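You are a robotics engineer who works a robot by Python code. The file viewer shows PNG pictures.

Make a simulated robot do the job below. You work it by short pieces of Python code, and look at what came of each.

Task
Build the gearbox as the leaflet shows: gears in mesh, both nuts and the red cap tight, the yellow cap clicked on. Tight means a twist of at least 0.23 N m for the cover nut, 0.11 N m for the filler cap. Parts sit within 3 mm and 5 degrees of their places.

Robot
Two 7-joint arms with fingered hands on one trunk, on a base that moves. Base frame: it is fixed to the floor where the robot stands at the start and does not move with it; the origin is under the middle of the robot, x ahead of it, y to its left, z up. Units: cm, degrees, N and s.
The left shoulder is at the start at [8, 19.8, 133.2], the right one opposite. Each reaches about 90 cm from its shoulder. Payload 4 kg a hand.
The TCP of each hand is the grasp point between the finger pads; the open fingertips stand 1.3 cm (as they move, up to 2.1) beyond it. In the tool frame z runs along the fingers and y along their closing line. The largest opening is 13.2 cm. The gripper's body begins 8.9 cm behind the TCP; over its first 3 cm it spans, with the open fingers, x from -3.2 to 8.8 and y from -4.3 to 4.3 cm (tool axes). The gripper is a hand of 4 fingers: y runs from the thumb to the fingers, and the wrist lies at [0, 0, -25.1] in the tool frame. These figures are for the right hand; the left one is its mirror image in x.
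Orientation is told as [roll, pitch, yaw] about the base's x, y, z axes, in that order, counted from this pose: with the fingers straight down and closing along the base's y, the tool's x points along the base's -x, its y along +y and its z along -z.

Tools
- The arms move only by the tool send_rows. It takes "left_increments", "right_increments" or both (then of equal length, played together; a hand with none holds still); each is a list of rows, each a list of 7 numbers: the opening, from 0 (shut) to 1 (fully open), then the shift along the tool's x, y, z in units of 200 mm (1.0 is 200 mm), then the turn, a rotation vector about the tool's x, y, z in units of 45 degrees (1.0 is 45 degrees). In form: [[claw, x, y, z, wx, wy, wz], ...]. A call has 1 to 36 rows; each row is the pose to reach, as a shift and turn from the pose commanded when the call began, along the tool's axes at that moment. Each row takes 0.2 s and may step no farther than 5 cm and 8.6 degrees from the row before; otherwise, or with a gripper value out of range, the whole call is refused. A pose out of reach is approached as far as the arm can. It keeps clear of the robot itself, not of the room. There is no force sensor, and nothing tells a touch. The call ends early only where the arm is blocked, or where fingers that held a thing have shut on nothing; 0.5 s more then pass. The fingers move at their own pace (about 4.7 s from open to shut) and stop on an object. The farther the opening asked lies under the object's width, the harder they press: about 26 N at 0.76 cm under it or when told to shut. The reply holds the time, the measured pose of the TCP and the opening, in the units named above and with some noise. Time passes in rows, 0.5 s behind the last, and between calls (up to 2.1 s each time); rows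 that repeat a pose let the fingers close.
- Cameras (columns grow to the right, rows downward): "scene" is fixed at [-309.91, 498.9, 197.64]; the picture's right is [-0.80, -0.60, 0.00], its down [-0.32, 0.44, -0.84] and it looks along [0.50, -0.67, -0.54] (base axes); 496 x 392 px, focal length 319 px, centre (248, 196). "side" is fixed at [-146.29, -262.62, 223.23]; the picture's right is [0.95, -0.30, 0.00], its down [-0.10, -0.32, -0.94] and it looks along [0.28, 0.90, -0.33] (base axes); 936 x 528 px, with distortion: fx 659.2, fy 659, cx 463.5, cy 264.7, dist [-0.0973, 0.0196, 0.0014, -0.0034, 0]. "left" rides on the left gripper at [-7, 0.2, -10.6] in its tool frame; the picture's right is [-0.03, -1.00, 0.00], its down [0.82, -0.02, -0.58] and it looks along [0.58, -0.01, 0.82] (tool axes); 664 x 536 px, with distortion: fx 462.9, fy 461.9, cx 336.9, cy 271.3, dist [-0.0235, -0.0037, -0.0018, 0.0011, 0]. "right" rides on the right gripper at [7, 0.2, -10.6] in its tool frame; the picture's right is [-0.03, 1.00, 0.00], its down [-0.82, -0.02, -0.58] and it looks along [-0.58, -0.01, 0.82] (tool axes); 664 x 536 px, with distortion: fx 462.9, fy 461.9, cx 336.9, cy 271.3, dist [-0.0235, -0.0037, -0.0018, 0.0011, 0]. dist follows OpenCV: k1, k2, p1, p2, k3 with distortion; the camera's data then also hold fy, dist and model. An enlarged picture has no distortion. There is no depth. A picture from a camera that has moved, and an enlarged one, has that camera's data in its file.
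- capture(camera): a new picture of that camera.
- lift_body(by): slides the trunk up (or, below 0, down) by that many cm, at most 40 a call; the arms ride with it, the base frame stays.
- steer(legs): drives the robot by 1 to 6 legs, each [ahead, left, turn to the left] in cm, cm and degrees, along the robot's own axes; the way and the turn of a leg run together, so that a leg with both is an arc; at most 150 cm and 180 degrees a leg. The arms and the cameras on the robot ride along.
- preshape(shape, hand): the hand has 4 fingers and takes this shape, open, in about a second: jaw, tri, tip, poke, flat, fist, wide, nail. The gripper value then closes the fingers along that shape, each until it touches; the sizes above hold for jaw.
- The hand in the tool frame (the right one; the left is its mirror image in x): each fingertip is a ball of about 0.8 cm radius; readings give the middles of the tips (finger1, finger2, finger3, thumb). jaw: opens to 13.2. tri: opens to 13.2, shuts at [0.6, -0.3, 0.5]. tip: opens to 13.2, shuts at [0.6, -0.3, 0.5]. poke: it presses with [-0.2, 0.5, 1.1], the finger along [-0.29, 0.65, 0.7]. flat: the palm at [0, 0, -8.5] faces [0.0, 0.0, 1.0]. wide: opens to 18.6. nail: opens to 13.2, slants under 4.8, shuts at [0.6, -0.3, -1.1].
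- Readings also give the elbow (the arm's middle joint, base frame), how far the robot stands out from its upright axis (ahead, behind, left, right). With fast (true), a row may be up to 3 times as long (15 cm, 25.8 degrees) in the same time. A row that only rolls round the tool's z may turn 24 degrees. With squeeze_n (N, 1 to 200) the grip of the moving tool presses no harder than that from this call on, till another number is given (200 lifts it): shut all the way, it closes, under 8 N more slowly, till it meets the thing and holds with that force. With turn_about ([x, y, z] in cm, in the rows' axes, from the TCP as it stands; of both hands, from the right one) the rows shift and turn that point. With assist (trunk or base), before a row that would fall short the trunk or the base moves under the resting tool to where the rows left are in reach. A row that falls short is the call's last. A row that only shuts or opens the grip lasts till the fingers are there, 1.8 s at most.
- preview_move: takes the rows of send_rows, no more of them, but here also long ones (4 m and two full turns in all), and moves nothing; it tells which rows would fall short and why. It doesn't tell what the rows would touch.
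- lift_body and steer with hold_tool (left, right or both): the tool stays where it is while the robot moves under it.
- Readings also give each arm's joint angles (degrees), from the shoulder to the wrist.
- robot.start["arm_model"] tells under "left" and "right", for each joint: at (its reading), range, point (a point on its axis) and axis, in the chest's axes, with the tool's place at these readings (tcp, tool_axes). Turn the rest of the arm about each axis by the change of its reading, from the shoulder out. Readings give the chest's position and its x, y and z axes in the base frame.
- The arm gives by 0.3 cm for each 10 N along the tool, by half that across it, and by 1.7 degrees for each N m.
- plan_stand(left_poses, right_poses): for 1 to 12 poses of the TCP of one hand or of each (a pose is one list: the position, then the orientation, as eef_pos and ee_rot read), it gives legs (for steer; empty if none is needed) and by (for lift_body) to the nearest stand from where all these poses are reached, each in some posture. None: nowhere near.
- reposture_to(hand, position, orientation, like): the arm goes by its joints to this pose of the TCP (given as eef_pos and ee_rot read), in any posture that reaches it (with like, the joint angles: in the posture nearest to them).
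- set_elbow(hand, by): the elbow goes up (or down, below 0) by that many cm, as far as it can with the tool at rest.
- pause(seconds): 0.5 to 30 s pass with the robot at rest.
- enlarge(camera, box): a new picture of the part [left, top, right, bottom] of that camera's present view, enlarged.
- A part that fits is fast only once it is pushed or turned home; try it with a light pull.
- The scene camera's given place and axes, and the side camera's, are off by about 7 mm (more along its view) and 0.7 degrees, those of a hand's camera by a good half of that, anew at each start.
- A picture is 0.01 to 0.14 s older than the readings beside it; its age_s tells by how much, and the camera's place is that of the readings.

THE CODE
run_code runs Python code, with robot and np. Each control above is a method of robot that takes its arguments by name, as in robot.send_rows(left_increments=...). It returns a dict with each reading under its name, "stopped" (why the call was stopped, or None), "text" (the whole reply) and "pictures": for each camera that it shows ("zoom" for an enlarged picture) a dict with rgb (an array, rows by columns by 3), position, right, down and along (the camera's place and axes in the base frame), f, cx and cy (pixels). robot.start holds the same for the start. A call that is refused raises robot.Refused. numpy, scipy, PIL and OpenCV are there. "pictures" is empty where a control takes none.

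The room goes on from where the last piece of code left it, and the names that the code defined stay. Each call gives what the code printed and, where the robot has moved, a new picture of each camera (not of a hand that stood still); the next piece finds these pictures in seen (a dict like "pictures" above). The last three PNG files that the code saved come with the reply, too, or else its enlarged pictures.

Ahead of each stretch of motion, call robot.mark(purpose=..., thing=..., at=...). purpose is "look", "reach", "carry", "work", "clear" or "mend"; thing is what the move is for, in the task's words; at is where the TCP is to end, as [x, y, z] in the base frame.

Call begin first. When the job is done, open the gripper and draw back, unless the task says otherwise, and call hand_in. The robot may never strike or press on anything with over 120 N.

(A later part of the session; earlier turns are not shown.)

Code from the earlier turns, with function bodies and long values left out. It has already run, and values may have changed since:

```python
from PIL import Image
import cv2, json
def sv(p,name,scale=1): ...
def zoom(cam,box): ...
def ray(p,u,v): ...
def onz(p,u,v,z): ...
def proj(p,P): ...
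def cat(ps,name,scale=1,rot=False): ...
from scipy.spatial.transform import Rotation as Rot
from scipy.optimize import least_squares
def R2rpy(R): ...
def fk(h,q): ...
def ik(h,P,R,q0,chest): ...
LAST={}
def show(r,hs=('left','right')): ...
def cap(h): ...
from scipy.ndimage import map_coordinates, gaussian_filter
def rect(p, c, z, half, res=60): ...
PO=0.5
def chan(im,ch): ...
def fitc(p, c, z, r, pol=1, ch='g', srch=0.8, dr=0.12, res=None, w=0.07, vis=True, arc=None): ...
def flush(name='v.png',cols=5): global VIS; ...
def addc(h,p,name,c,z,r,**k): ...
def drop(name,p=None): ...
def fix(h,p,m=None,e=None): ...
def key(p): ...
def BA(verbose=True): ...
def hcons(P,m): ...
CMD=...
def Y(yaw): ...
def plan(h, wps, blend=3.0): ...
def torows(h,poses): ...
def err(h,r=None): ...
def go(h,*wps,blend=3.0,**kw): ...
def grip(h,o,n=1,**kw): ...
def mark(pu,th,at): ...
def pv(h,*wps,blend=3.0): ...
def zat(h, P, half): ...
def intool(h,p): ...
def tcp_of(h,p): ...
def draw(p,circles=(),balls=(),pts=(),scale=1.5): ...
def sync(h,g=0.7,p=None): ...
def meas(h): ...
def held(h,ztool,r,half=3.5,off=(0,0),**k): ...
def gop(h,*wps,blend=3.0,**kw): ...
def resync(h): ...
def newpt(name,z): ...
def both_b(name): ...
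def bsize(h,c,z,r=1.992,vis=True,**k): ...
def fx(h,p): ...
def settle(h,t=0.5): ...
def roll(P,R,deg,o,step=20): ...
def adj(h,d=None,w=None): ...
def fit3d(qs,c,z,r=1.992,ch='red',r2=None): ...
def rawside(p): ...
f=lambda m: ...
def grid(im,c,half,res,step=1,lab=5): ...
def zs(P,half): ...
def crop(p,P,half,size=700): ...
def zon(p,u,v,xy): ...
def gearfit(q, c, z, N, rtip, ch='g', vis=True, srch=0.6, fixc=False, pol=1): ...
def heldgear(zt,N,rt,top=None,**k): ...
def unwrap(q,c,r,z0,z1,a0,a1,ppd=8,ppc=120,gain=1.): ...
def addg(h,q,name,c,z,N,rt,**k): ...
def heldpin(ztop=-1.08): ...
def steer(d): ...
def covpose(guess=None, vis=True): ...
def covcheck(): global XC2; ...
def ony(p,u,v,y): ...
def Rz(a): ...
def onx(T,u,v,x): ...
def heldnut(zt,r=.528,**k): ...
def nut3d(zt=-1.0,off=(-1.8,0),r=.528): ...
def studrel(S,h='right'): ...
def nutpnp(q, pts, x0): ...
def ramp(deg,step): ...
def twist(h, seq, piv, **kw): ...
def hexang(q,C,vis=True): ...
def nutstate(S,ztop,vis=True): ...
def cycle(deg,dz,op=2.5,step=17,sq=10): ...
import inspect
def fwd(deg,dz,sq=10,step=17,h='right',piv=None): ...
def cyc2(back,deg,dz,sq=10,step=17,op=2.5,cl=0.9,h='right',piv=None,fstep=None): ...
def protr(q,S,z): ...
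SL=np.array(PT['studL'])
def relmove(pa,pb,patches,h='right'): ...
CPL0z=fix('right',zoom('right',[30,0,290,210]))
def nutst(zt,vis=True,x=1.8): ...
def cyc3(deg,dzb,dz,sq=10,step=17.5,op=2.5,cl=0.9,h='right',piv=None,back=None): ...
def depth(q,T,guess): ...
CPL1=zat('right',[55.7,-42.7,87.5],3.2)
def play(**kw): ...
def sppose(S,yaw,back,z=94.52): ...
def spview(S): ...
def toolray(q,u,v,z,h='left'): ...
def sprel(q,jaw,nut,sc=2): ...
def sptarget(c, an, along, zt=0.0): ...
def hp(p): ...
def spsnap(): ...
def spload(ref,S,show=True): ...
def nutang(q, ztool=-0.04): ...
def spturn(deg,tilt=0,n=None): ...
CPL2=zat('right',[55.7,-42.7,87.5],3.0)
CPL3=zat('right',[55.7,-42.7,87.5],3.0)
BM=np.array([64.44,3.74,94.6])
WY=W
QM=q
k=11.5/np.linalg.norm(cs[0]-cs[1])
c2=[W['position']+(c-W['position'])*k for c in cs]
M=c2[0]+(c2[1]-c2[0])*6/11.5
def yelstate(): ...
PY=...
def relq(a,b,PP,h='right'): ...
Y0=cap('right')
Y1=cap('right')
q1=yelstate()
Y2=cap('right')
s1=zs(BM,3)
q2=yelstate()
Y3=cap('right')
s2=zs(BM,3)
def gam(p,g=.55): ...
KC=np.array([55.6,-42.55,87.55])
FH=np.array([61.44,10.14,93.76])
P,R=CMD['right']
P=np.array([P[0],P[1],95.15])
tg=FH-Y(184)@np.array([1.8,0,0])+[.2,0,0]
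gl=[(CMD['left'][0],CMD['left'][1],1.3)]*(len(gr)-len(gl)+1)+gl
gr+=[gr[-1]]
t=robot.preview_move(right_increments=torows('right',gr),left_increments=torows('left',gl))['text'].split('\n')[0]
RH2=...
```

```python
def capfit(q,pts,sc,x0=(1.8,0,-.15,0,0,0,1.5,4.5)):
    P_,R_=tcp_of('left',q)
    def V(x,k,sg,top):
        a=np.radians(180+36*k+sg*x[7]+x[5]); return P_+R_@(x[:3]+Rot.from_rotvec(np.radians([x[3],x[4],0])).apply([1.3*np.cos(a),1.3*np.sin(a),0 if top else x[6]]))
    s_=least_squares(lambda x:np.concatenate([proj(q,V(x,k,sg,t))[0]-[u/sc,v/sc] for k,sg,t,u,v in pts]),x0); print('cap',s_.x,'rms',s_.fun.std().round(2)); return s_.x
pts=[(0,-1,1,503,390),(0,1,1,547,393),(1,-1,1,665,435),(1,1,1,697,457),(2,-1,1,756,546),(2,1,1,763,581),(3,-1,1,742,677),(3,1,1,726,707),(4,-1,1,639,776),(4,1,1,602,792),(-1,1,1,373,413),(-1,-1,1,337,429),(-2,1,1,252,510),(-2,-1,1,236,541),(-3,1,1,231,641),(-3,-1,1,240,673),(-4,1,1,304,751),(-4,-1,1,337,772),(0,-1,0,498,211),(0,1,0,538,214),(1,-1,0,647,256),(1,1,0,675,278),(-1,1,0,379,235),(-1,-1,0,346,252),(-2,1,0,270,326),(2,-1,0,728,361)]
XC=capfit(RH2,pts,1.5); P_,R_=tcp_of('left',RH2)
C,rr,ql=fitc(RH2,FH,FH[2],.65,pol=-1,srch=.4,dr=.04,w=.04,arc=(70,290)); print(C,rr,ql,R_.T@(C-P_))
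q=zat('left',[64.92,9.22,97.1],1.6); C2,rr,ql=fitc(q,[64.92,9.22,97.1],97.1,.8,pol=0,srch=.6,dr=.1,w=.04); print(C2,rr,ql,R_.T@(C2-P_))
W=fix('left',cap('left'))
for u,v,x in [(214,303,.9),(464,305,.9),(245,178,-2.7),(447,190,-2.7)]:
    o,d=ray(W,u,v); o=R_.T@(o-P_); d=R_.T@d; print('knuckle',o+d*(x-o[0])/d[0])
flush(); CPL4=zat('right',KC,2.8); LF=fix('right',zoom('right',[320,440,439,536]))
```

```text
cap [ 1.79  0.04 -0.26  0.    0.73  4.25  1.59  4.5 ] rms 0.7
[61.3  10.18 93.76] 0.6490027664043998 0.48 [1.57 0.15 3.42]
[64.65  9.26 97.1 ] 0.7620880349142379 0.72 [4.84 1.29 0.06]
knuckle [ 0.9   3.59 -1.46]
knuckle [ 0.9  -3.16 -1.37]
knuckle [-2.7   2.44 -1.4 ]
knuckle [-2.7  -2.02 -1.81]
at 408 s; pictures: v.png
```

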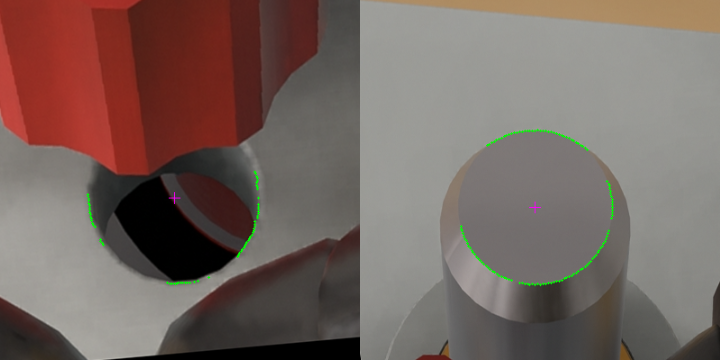

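```python
P,R=CMD['left']; a=P+R@np.array([-.24,.11,.9]); b=P+R@np.array([-.24,.11,1.72])
gop('left',(a,None,1.3,.5),(b,None,1.3,.28),blend=2); meas('left')
RH3=fix('left',zoom('left',[265,215,425,344])); sv(RH3,'a.png',1.5); print(LAST['left_fingertips'])
```

```text
t=409.7 n=6 left at [59.39, 10.01, 95.54] [0.1, -0.3, -176.1] err [-0.22  0.12  0.16] [-0.12  0.29 -0.1 ] w 1.81 q [-15.9, -34.6, 82.5, 60.3, 53.4, -139.1, -17.0]
dev [-0.19  0.19  0.08] [-0.09  0.28 -0.11]
[[-1.8, 0.48, 0.03], [1.7, 1.7, 0.41], [1.87, -1.64, 0.36], [-1.8, -0.78, 0.12]]
at 410 s; pictures: scene, left, side, a.png
```

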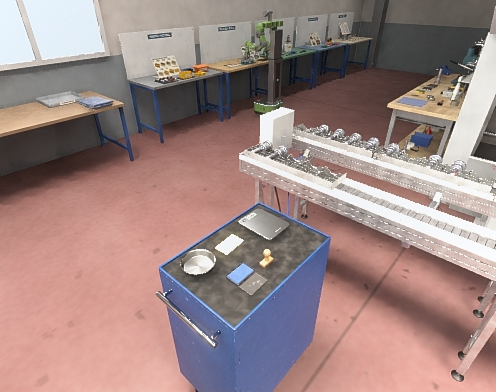

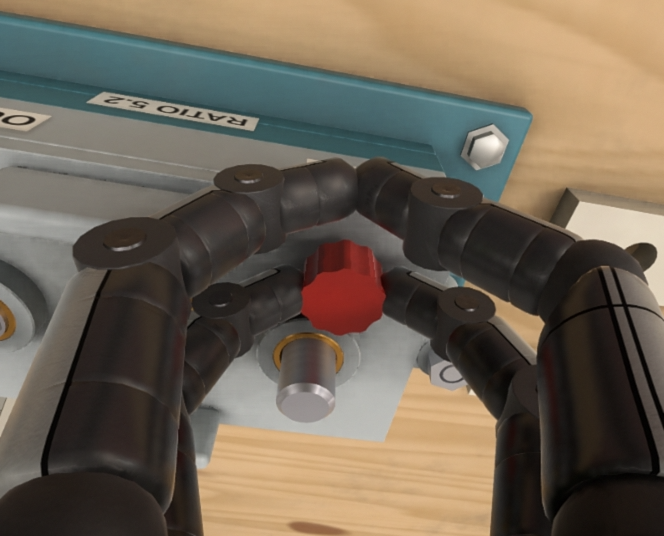

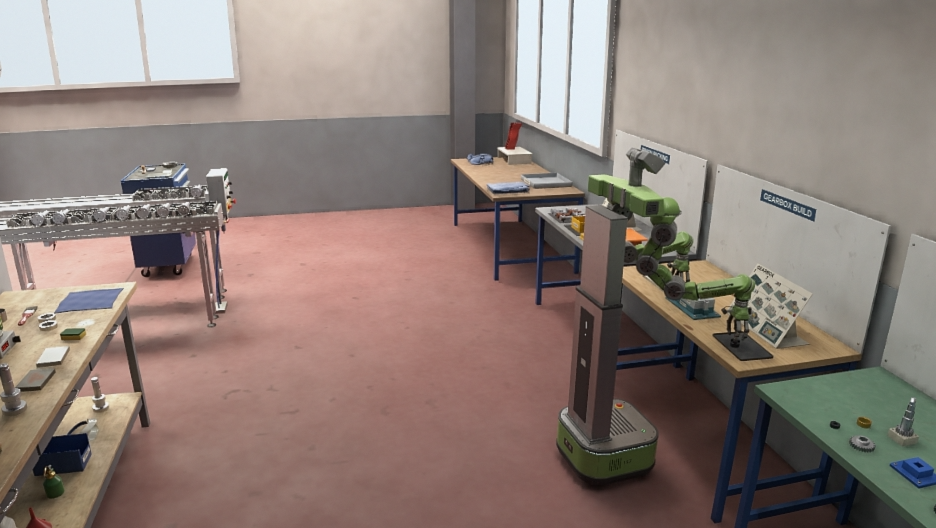

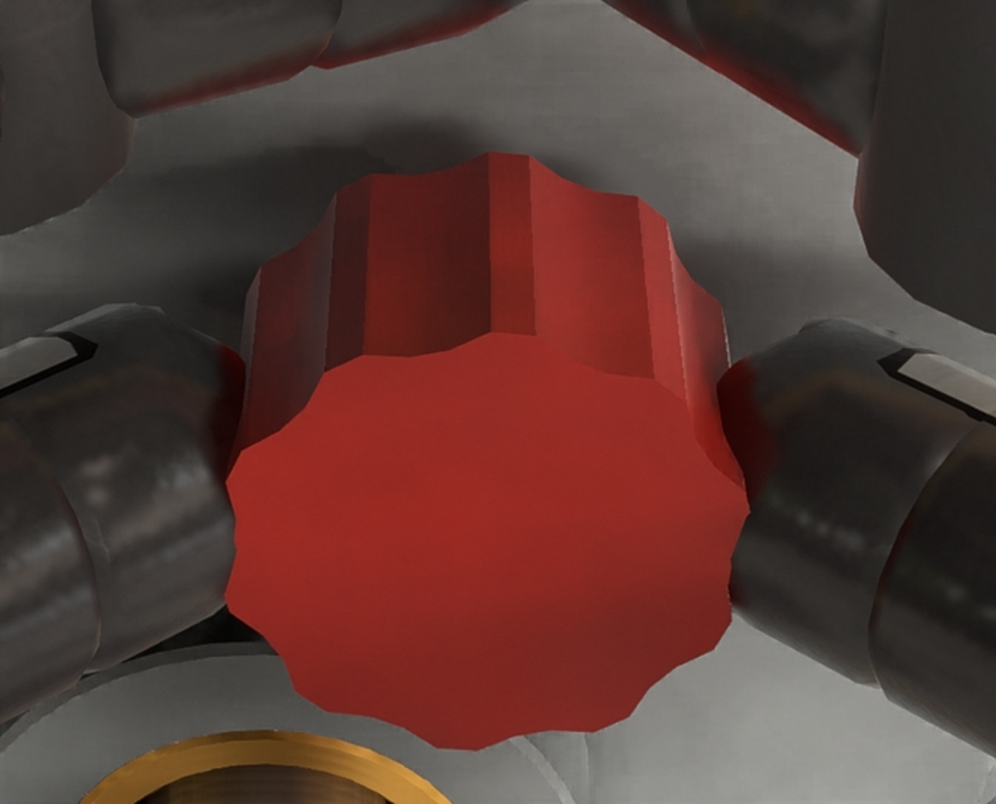

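```python
BIc=np.array([64.92,9.22,94.86])
def redstate(vis=True,piv=(1.8,0,.4)):
    p=cap('left'); P_,R_=tcp_of('left',p); c0=P_+R_@np.array(piv); q=zat('left',c0,2.1); im=np.asarray(q['rgb']).astype(float)
    m=gaussian_filter((im[...,0]-im[...,1])/(im[...,0]+im[...,1]+25),.8)>.2
    cn=max(cv2.findContours(m.astype('uint8'),cv2.RETR_EXTERNAL,cv2.CHAIN_APPROX_NONE)[0],key=len)[:,0,:].astype(float)
    uc=proj(q,c0)[0]; cn=cn[abs(cn[:,0]-uc[0])<115]; far=cn[:,1]>uc[1]; cn[:,1]+=np.where(far,.5,-.5); cn+=PO
    D=np.array([ray(q,u,v)[1] for u,v in cn]); o=q['position']
    def f(x):
        z=np.where(far,x[2],x[2]-1.6); X=o+D*((z-o[2])/D[:,2])[:,None]; d=X[:,:2]-x[:2]; a=abs((np.degrees(np.arctan2(d[:,1],d[:,0]))-x[3]+18)%36-18)
        return np.hypot(*d.T)-np.interp(a,[0,4.5,13.5,18],[1.296,1.3,1.21,1.206])
    S=min((least_squares(f,[c0[0],c0[1],c0[2]+.65,a],loss='cauchy',f_scale=.01,x_scale=[.1,.1,.1,3]) for a in range(0,36,6)),key=lambda s:s.cost); x=S.x
    b=zat('left',BIc,2.2); ya=R2rpy(R_)[2]; C,rr,ql=fitc(b,BIc,BIc[2],1.265,pol=1,ch='yel',srch=.7,dr=.03,w=.04,vis=vis); ob=b['position']
    ks=np.linspace(.9,1.1,401); Cs=ob+(C-ob)*ks[:,None]; j=abs(np.linalg.norm(Cs[:,:2]-x[:2],axis=1)-3.69).argmin()
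    gap=x[2]-1.6-(Cs[j,2]-1.08); Cz=ob+(C-ob)*1.262/rr
    print('cap tool',R_.T@(x[:3]-P_),'top %.2f angle %.1f lag %.1f'%(x[2],x[3]%36,(x[3]-ya+18)%36-18),'res %.3f'%np.median(abs(S.fun)),'| bush r %.3f q %.2f z %.2f (size %.2f)'%(rr,ql,Cs[j,2],Cz[2]),'GAP %.3f'%gap,'yaw %.2f'%ya); return x,gap,q
x,gap,q=redstate(); flush()
```

```text
cap tool [ 1.81  0.08 -0.27] top 95.64 angle 35.2 lag -4.7 res 0.004 | bush r 1.245 q 0.69 z 94.51 (size 94.70) GAP 0.612 yaw -176.11
at 410 s; pictures: v.png
```

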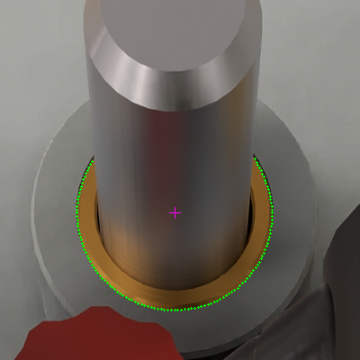

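```python
o,d=ray(QM,505/1.5,210/1.5); 
for z in (93.9,93.8,93.7,93.6,93.5): X=o+d*(z-o[2])/d[2]; print(z,np.linalg.norm((X-M)[:2]).round(3))
o,d=ray(QM,495/1.5,269/1.5); X=o+d*(94.81-o[2])/d[2]; print('top edge r',np.linalg.norm((X-M)[:2]))
Cf=np.array([61.5,10.07,93.6])
for z in (93.9,93.76,93.6): X=WY['position']+(Cf-WY['position'])*(z-WY['position'][2])/(93.6-WY['position'][2]); print(z,X,np.linalg.norm((X-c2[1])[:2]), .654*(z-WY['position'][2])/(93.6-WY['position'][2]))
print('bush r',1.282*k)
b=zat('left',BIc,2.6); C,rr,ql=fitc(b,BIc,BIc[2],1.26,pol=1,ch='yel',srch=.7,dr=.03,w=.04); print(C,rr)
n=zat('left',SL,1.5); Cn,rn,ql=fitc(n,SL,94.56,.4,pol=1,srch=.7,dr=.04,w=.04); print(Cn,rn,ql,np.linalg.norm((Cn-C)[:2]))
for dz in (0,-.1,-.2,-.3): 
    A=b['position']+(C-b['position'])*(94.86+dz-b['position'][2])/(94.86-b['position'][2]); B=b['position']+(Cn-b['position'])*(94.56+dz-b['position'][2])/(94.56-b['position'][2]); print(dz,A,np.linalg.norm((A-B)[:2]),np.linalg.norm(A[:2]-x[:2]))
flush(); sv(b,'a.png',1.5)
```

```text
93.9 1.88
93.8 1.847
93.7 1.813
93.6 1.78
93.5 1.747
top edge r 1.8667350067420887
93.9 [61.42  9.96 93.9 ] 3.6268304049772753 0.6414123020117071
93.76 [61.46 10.01 93.76] 3.6051975213465366 0.6472865610729102
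93.6 [61.5  10.07 93.6 ] 3.5815688513874613 0.654
bush r 1.2591522921086389
[64.5   9.29 94.86] 1.2449152552892568
[65.16 14.75 94.56] 0.3936043196251804 0.67 5.501252424167784
0 [64.5   9.29 94.86] 5.501252424167784 3.342868423458637
-0.1 [64.6   9.29 94.76] 5.547116363581638 3.4422194890390045
-0.2 [64.7   9.29 94.66] 5.592981483221795 3.5417942861219305
-0.3 [64.81  9.29 94.56] 5.6388477542891575 3.641574461687482
at 410 s; pictures: v.png, a.png
```

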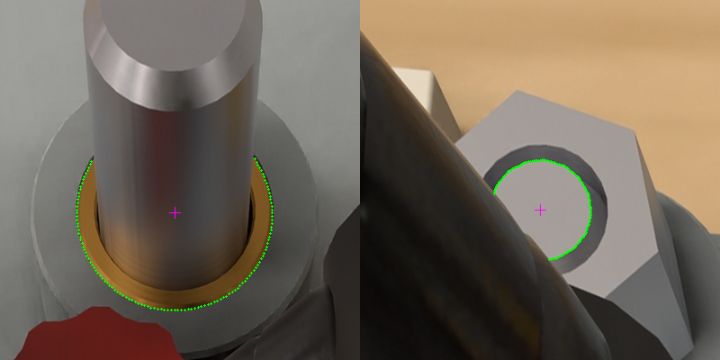

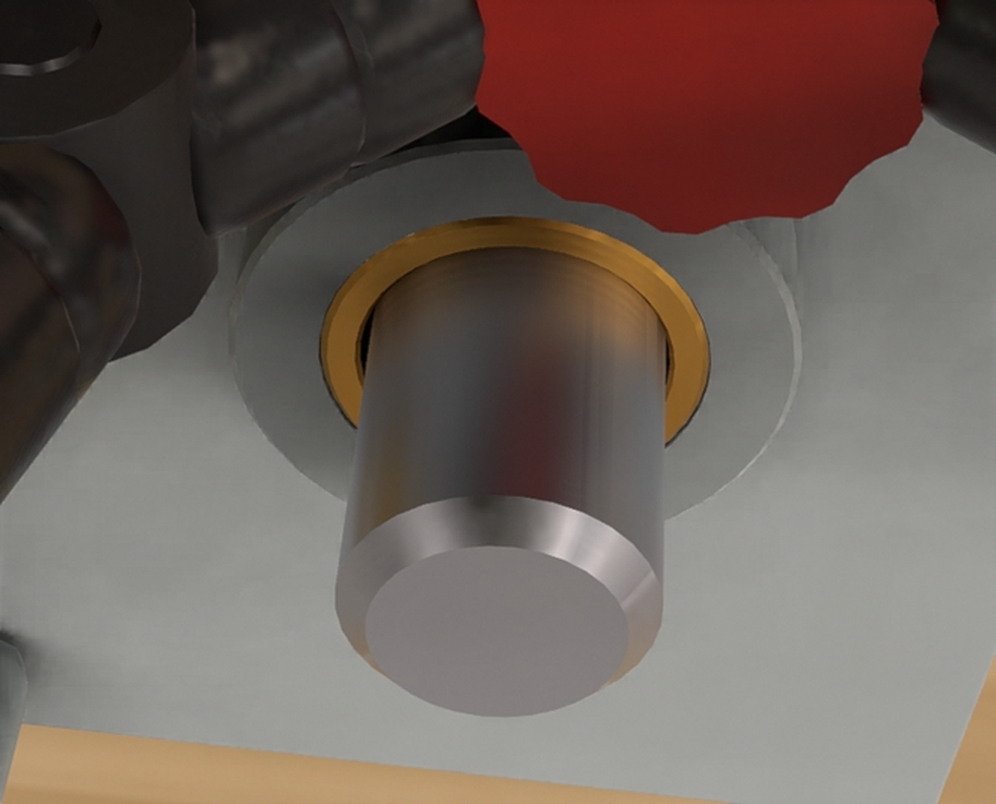

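```python
exec(inspect.getsource(redstate).replace('-3.69','-3.62').replace('-1.08','-1.0').replace('1.262','1.259'))
PR=[(485,146,26,86.8),(526,114,12,86.3),(120,102,14,86.3),(235,122,14,86.3),(24,121,16,91.5),(306,402,26,97.0),(451,376,12,94.5),(386,436,10,93.7),(318,526,9,85.25),(570,193,12,86.8)]
U0=cap('left'); P,R=CMD['left']
gop('left',(P+R@np.array([-.05,0,.3]),None,1.3,.15),blend=1); meas('left'); U1=cap('left'); relq(U0,U1,PR,'left'); x,gap,q=redstate(False); sv(q,'a.png',1)
```

```text
t=410.8 n=3 left at [59.48, 9.96, 95.36] [0.0, 0.0, -175.9] err [-0.08  0.08  0.28] [0.  0.  0.1] w 2.14 q [-16.0, -34.3, 82.0, 60.5, 52.9, -138.5, -17.3]
dev [-0.05  0.14  0.31] [-0.05  0.    0.05]
move ['-0.020', '-0.043', '-0.108', '0.219', '-0.290', '0.128'] sd ['0.012', '0.014', '0.013', '0.077', '0.069', '0.053']
cap tool [ 1.82  0.07 -0.4 ] top 95.78 angle 35.4 lag -4.6 res 0.004 | bush r 1.260 q 0.69 z 94.73 (size 94.87) GAP 0.458 yaw -176.00
at 411 s; pictures: scene, side, a.png
```

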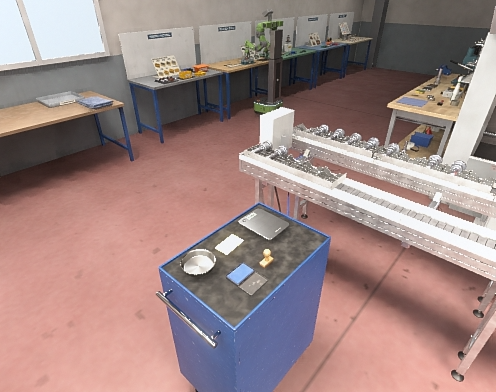

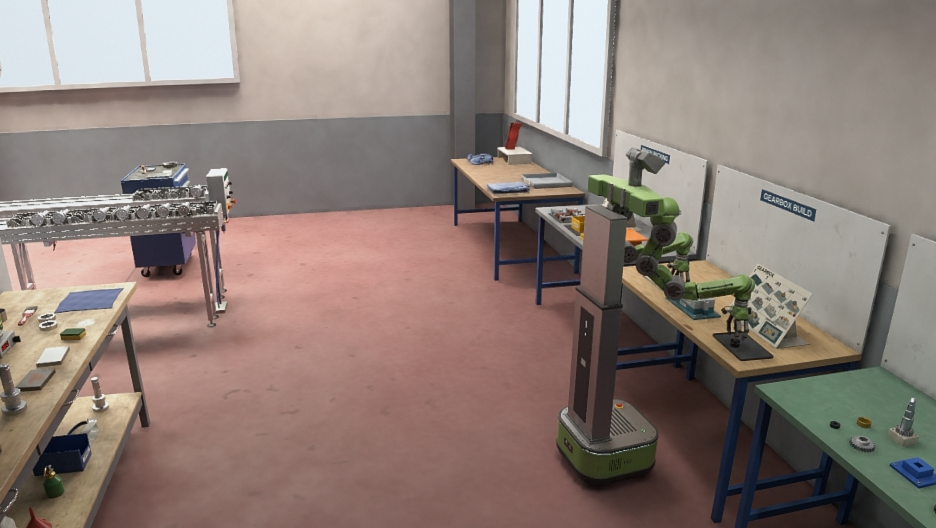

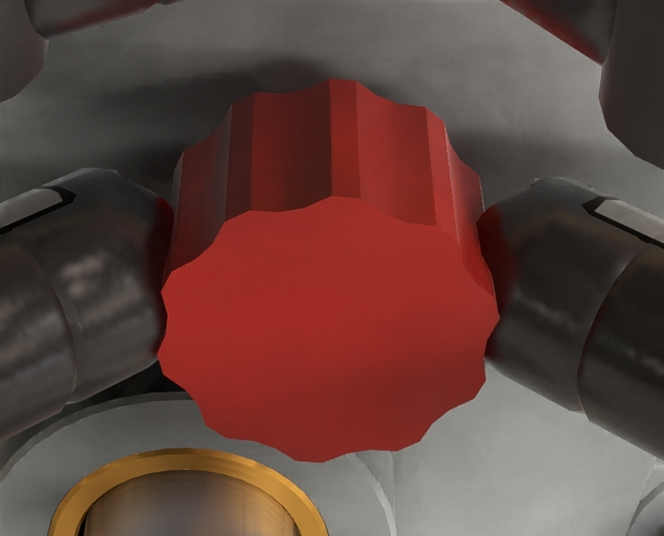

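```python
PL=[1.8,.05,0]; mark('work','red cap',FH-Y(112)@np.array([1.8,0,0])+[0,0,2.6])
z0=CMD['left'][0][2]; dev=.13; ctop=95.76
zp=ctop+.45+.66-.4-dev; zu=zp+.75; print(z0,zp,zu)
seq=[(1.3,3.5,-.05),(1.3,7,-.1),(3.2,7,-.1),(3.2,7,-.8),(3.2,3,z0-zu),(1.8,-3,z0-zu),(1.8,-6,z0-zu),(1.8,-6,z0-zu),(1.8,-6,z0-zp-.25),(1.8,-6,z0-zp)]+[(1.8,a-6,z0-zp) for a in ramp(78,8.4)]
twist('left',seq,PL); meas('left'); x,gap,q=redstate(False); sv(q,'a.png',1.3)
```

```text
95.08000000000003 96.34 97.09
t=416.1 n=21 left at [60.59, 11.73, 96.47] [0.3, 0.1, 111.9] err [-0.14  0.08  0.13] [-0.2   0.24 -0.1 ] w 1.83 j7 -85.0 tips [[-1.8, 1.73, 0.56], [1.79, 1.85, 0.61], [1.86, -2.91, 0.86], [-1.76, -1.69, 0.48]]
dev [-0.12  0.11  0.11] [-0.12  0.28 -0.07]
cap tool [ 1.8  -0.08  0.73] top 95.71 angle 32.4 lag -7.5 res 0.003 | bush r 1.238 q 0.28 z 94.66 (size 94.65) GAP 0.448 yaw 111.95
at 416 s; pictures: scene, left, side, a.png
```

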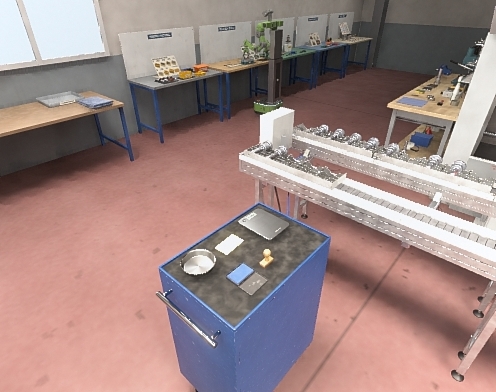

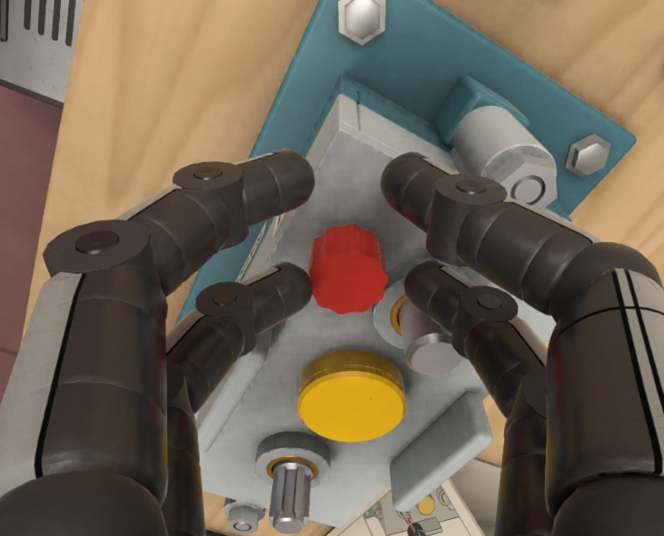

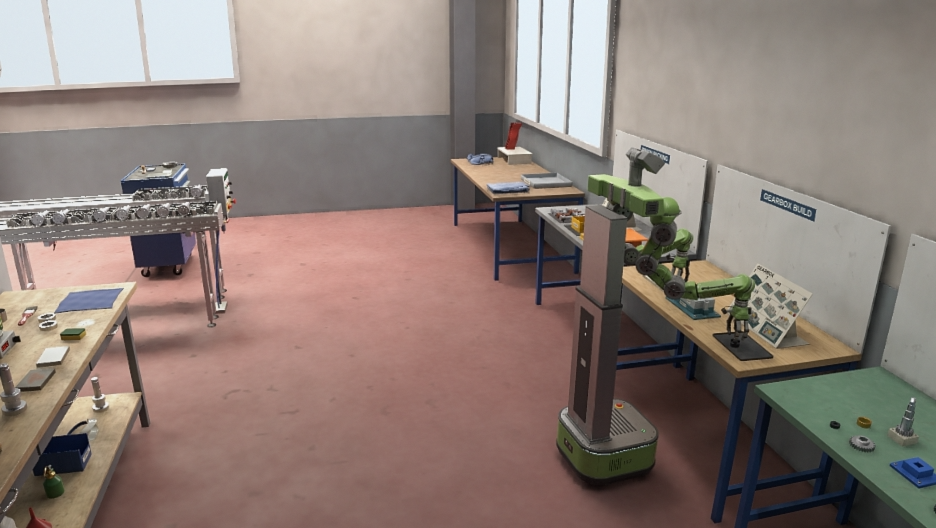

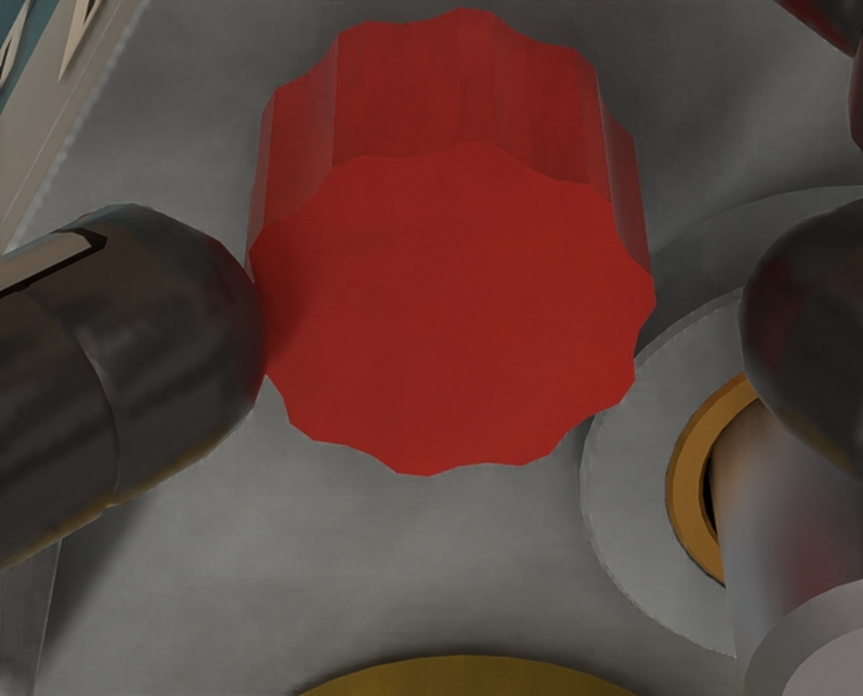

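```python
r=robot.capture(camera='left'); print(r['text'][:900])
z=fix('left',zoom('left',[370,240,540,377])); sv(z,'a.png',1.5)
SPL2=zat('left',[63.95,-2.23,96.5],2.0); sv(SPL2,'b.png',1.5)
```

```text
taken
at 416 s; pictures: a.png, b.png
```

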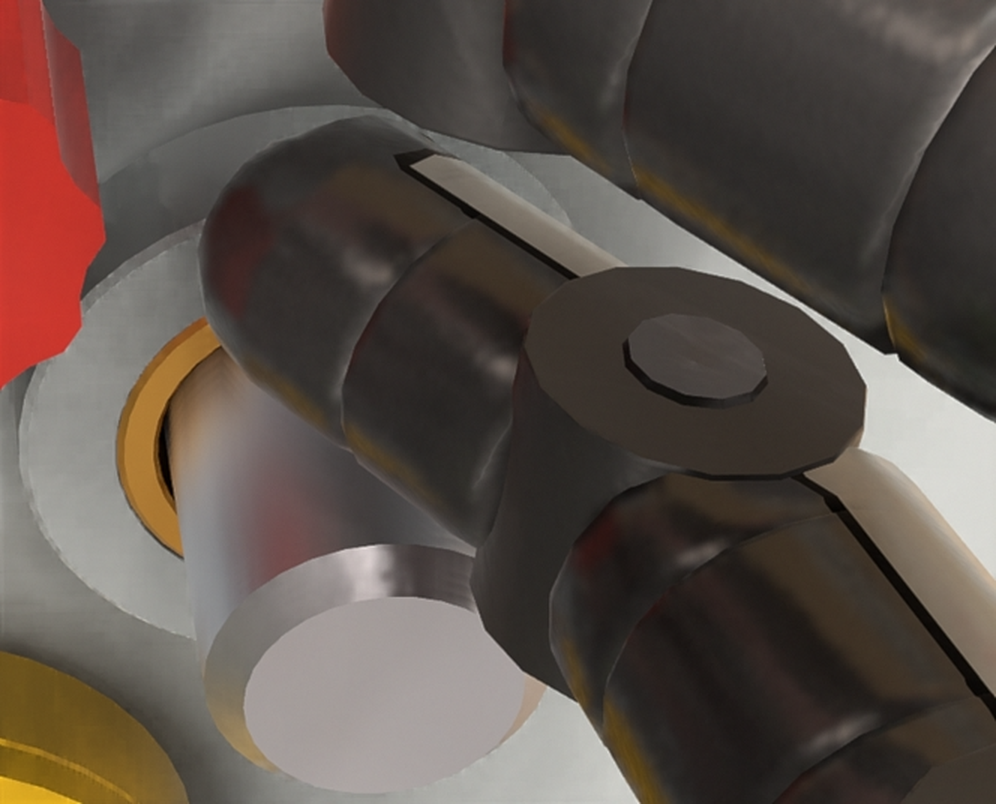

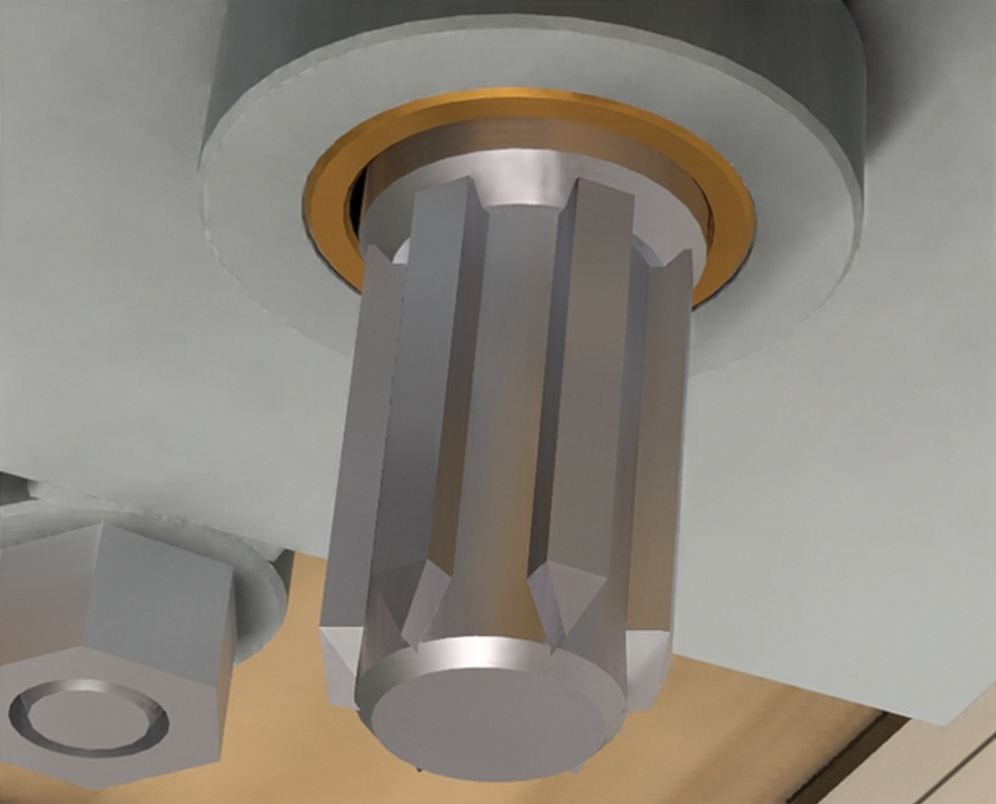

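```python
z=fix('left',zoom('left',[370,385,535,518])); sv(z,'a.png',2); ZR=z
print(LAST['left_fingertips'],CMD['left'][0],R2rpy(CMD['left'][1]))
```

```text
[[-1.8, 1.73, 0.56], [1.79, 1.85, 0.61], [1.86, -2.91, 0.86], [-1.76, -1.69, 0.48]] [60.73 11.65 96.34] [  0.   0. 112.]
at 416 s; pictures: a.png
```

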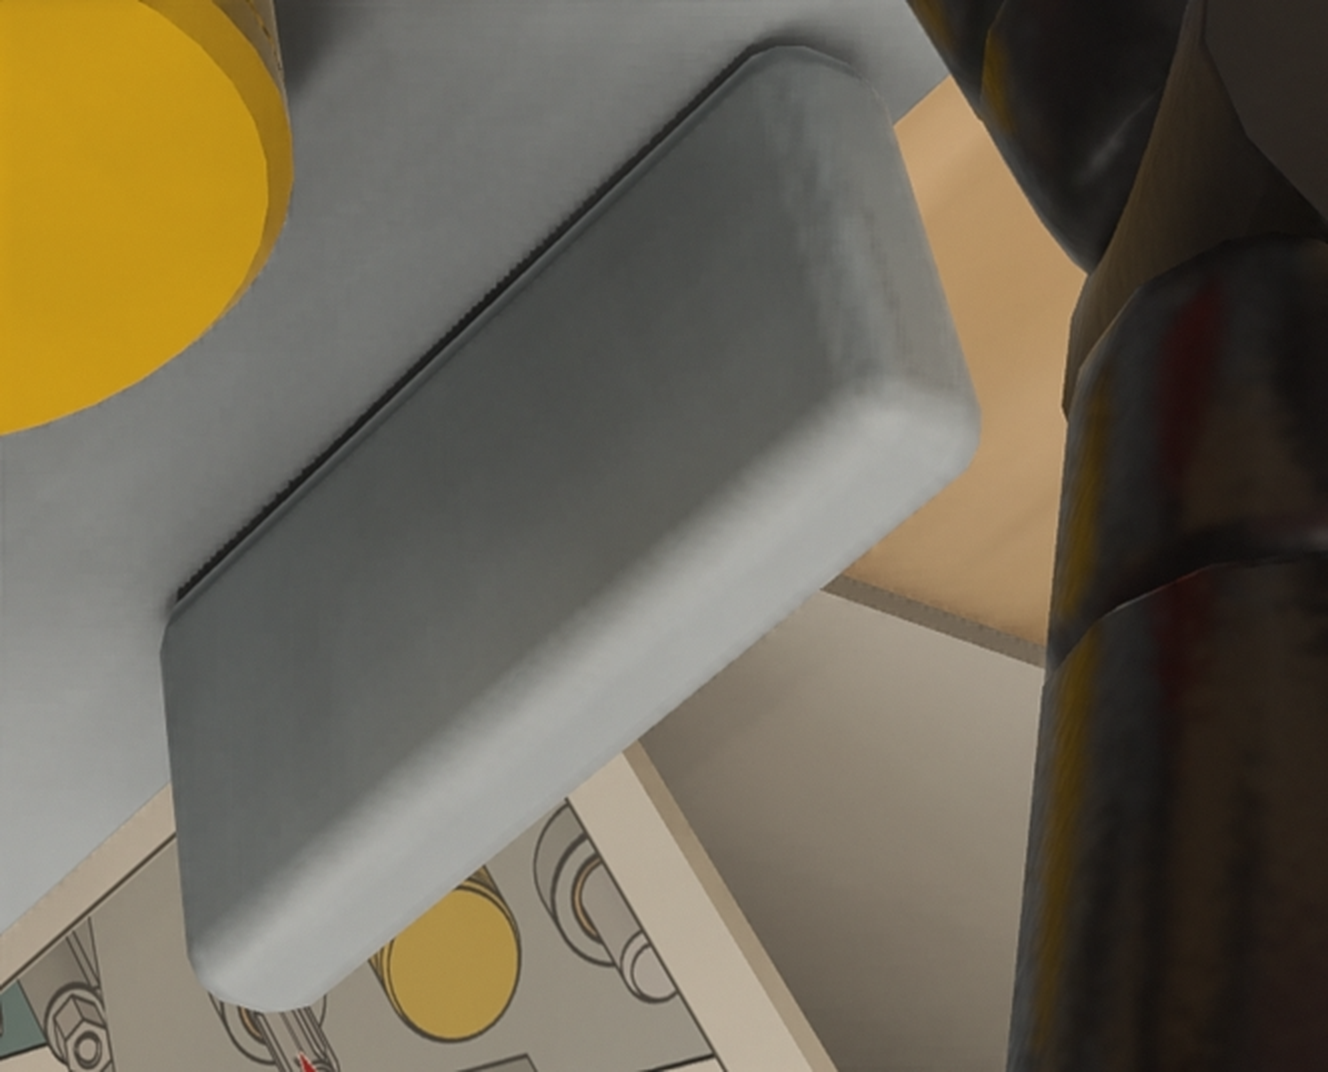

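```python
B=onz(ZR,480/2,312/2,93.75); nrm=np.array([-.996,.0856,0]); o,d=ray(ZR,560/2,645/2); X=o+d*((B-o)@nrm)/(d@nrm); print(B,X); assert X[2]<96.3
AX=(CMD['left'][0]+CMD['left'][1]@np.array([1.8,0.0,0]))[:2]; print(AX)
def rpose(yaw,zb,lean=5):
    R=Y(yaw)@Rot.from_rotvec([np.radians(-lean),0,0]).as_matrix()   # +y finger (B) goes up
    return np.r_[AX,zb-dev]-R@np.array([1.8,0,.45]),R
P,R=rpose(184,95.4); print('finger B/A z',(P+R@[1.8,1.8,.45])[2],(P+R@[1.8,-1.8,.45])[2])
def rstroke(y0,y1,y2,zb,dz,cl=1.9,op=3.3,step=16,fstep=None,zup=None,sq=14):
    zu=zb+.4; rows=[(*rpose(y0,zup or zb+.05),op)]
    b=ramp(y1-y0,step); 
    for i,a in enumerate(b): rows.append((*rpose(y0+a,zb if i==len(b)-1 else max(zu,(zup or 0)-.2*i)),op))
    rows.append((*rpose(y1,zb),cl)); rows+=[(*rpose(y1-a,zb-dz*a/(y1-y2)),cl) for a in ramp(y1-y2,fstep or step)]
    r=play(left=rows,fast=True,squeeze_n=sq); print(r['left_fingertips'])
ZB=95.72-.35
rstroke(112,183,119,ZB,.03,zup=96.05); ZB-=.03; meas('left'); x,gap,q=redstate(False); sv(q,'a.png',1.3)
```

```text
[69.05  2.7  93.75] [69.06  2.84 96.01]
[61.41  9.98]
finger B/A z 95.42688033694579 95.11311966305422
t=420.0 n=13 left at [60.3, 11.73, 95.83] [5.6, 0.1, 118.4] err [-0.27  0.16  0.17] [-0.38  0.48 -0.6 ] w 1.9 q [-10.6, -26.9, 78.0, 58.3, 65.4, -149.7, -78.2]
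[[-1.8, 1.73, 0.56], [1.8, 1.85, 0.45], [1.72, -1.87, 0.62], [-1.76, -1.69, 0.48]]
dev [-0.09  0.19  0.14] [-0.36  0.39 -0.55]
cap tool [1.8  0.02 0.06] top 95.72 angle 25.0 lag 14.5 res 0.003 | bush r 1.242 q 0.27 z 94.70 (size 94.69) GAP 0.415 yaw 118.50
at 420 s; pictures: scene, left, side, a.png
```

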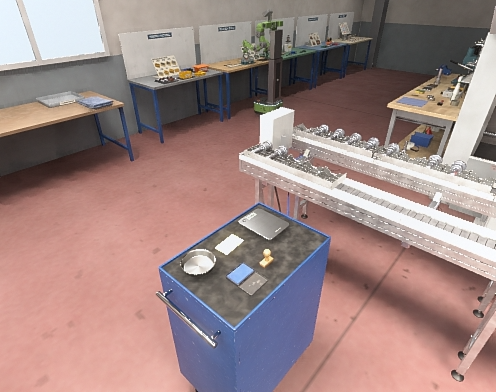

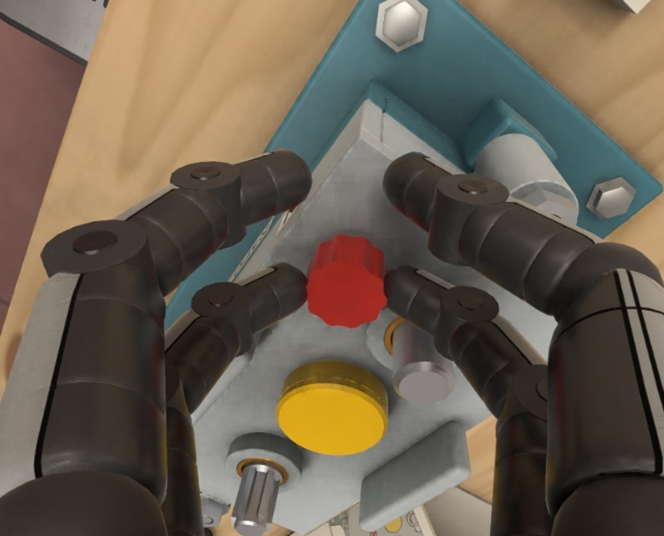

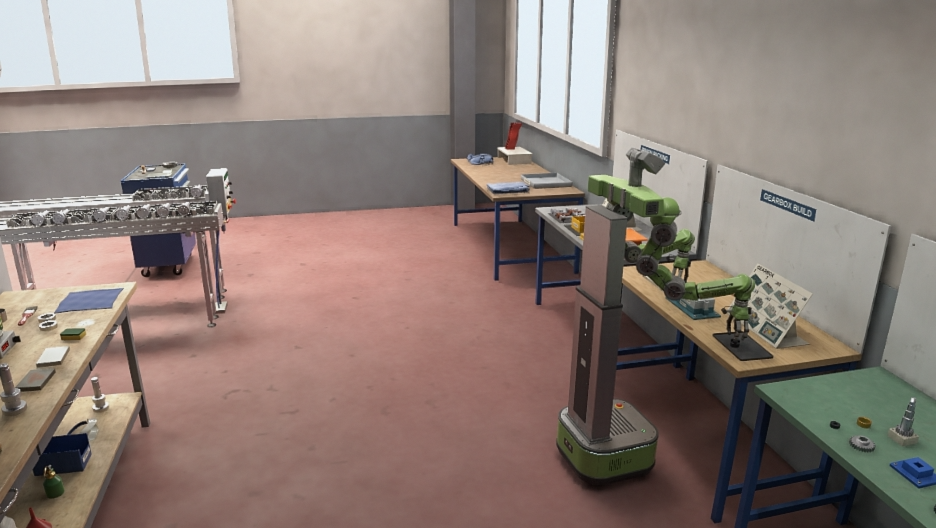

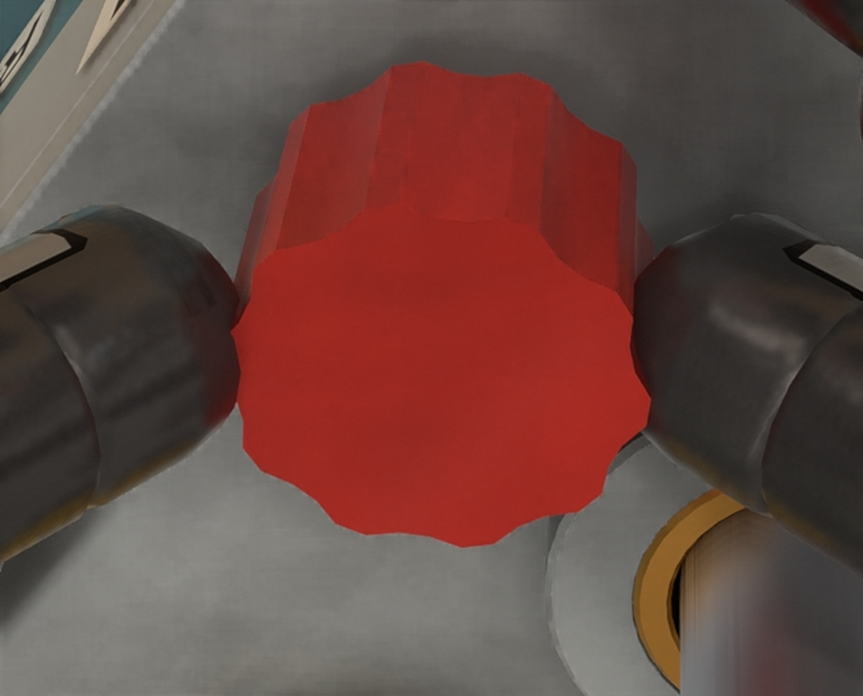

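```python
def rstroke(y0,y1,y2,zb,dz,cl=1.55,op=3.3,step=16,fstep=None,sq=200):
    rows=[(CMD['left'][0],CMD['left'][1],op)]; b=ramp(y1-y0,step)
    for i,a in enumerate(b): rows.append((*rpose(y0+a,zb if i==len(b)-1 else zb+.3),op))
    rows.append((*rpose(y1,zb),cl)); rows+=[(*rpose(y1-a,zb-dz*a/(y1-y2)),cl) for a in ramp(y1-y2,fstep or step)]
    r=play(left=rows,fast=True,squeeze_n=sq); print(r['left_fingertips'])
LG=[(x[3]%36,gap)]
for i in range(2):
    rstroke(119,184,119,ZB,.03); ZB-=.03; meas('left'); x,gap,q=redstate(False); print('slip',(x[3]-LG[-1][0]+65+10)%36-10); LG.append((x[3]%36,gap))
sv(q,'a.png',1.3)
```

```text
t=424.3 n=14 left at [60.28, 11.72, 95.87] [5.4, 0.0, 118.6] err [-0.29  0.15  0.24] [-0.19  0.35 -0.4 ] w 1.65 q [-10.6, -27.2, 78.6, 57.9, 65.2, -149.6, -78.2]
[[-1.74, 1.48, 0.54], [1.79, 1.75, 0.64], [1.72, -1.87, 0.62], [-1.94, -1.63, 0.5]]
dev [-0.23  0.25  0.18] [-0.22  0.36 -0.41]
cap tool [1.81 0.01 0.11] top 95.64 angle 33.9 lag -12.7 res 0.003 | bush r 1.232 q 0.27 z 94.65 (size 94.60) GAP 0.399 yaw 118.59
slip 1.9506316107329909
t=428.8 n=14 left at [60.38, 11.77, 95.76] [5.0, 0.0, 118.5] err [-0.19  0.2   0.16] [-0.  -0.  -0.5] w 2.32 q [-10.8, -27.4, 78.6, 58.0, 64.3, -148.8, -78.7]
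[[-1.87, 1.15, 0.24], [1.79, 1.72, 0.52], [1.88, -1.82, 0.53], [-1.92, -1.38, 0.26]]
dev [-0.12  0.15  0.13] [-0.01  0.07 -0.46]
cap tool [ 1.81 -0.02 -0.04] top 95.73 angle 7.0 lag -3.6 res 0.003 | bush r 1.243 q 0.27 z 94.75 (size 94.71) GAP 0.382 yaw 118.62
slip 2.0568427717061297
at 429 s; pictures: scene, side, a.png
```

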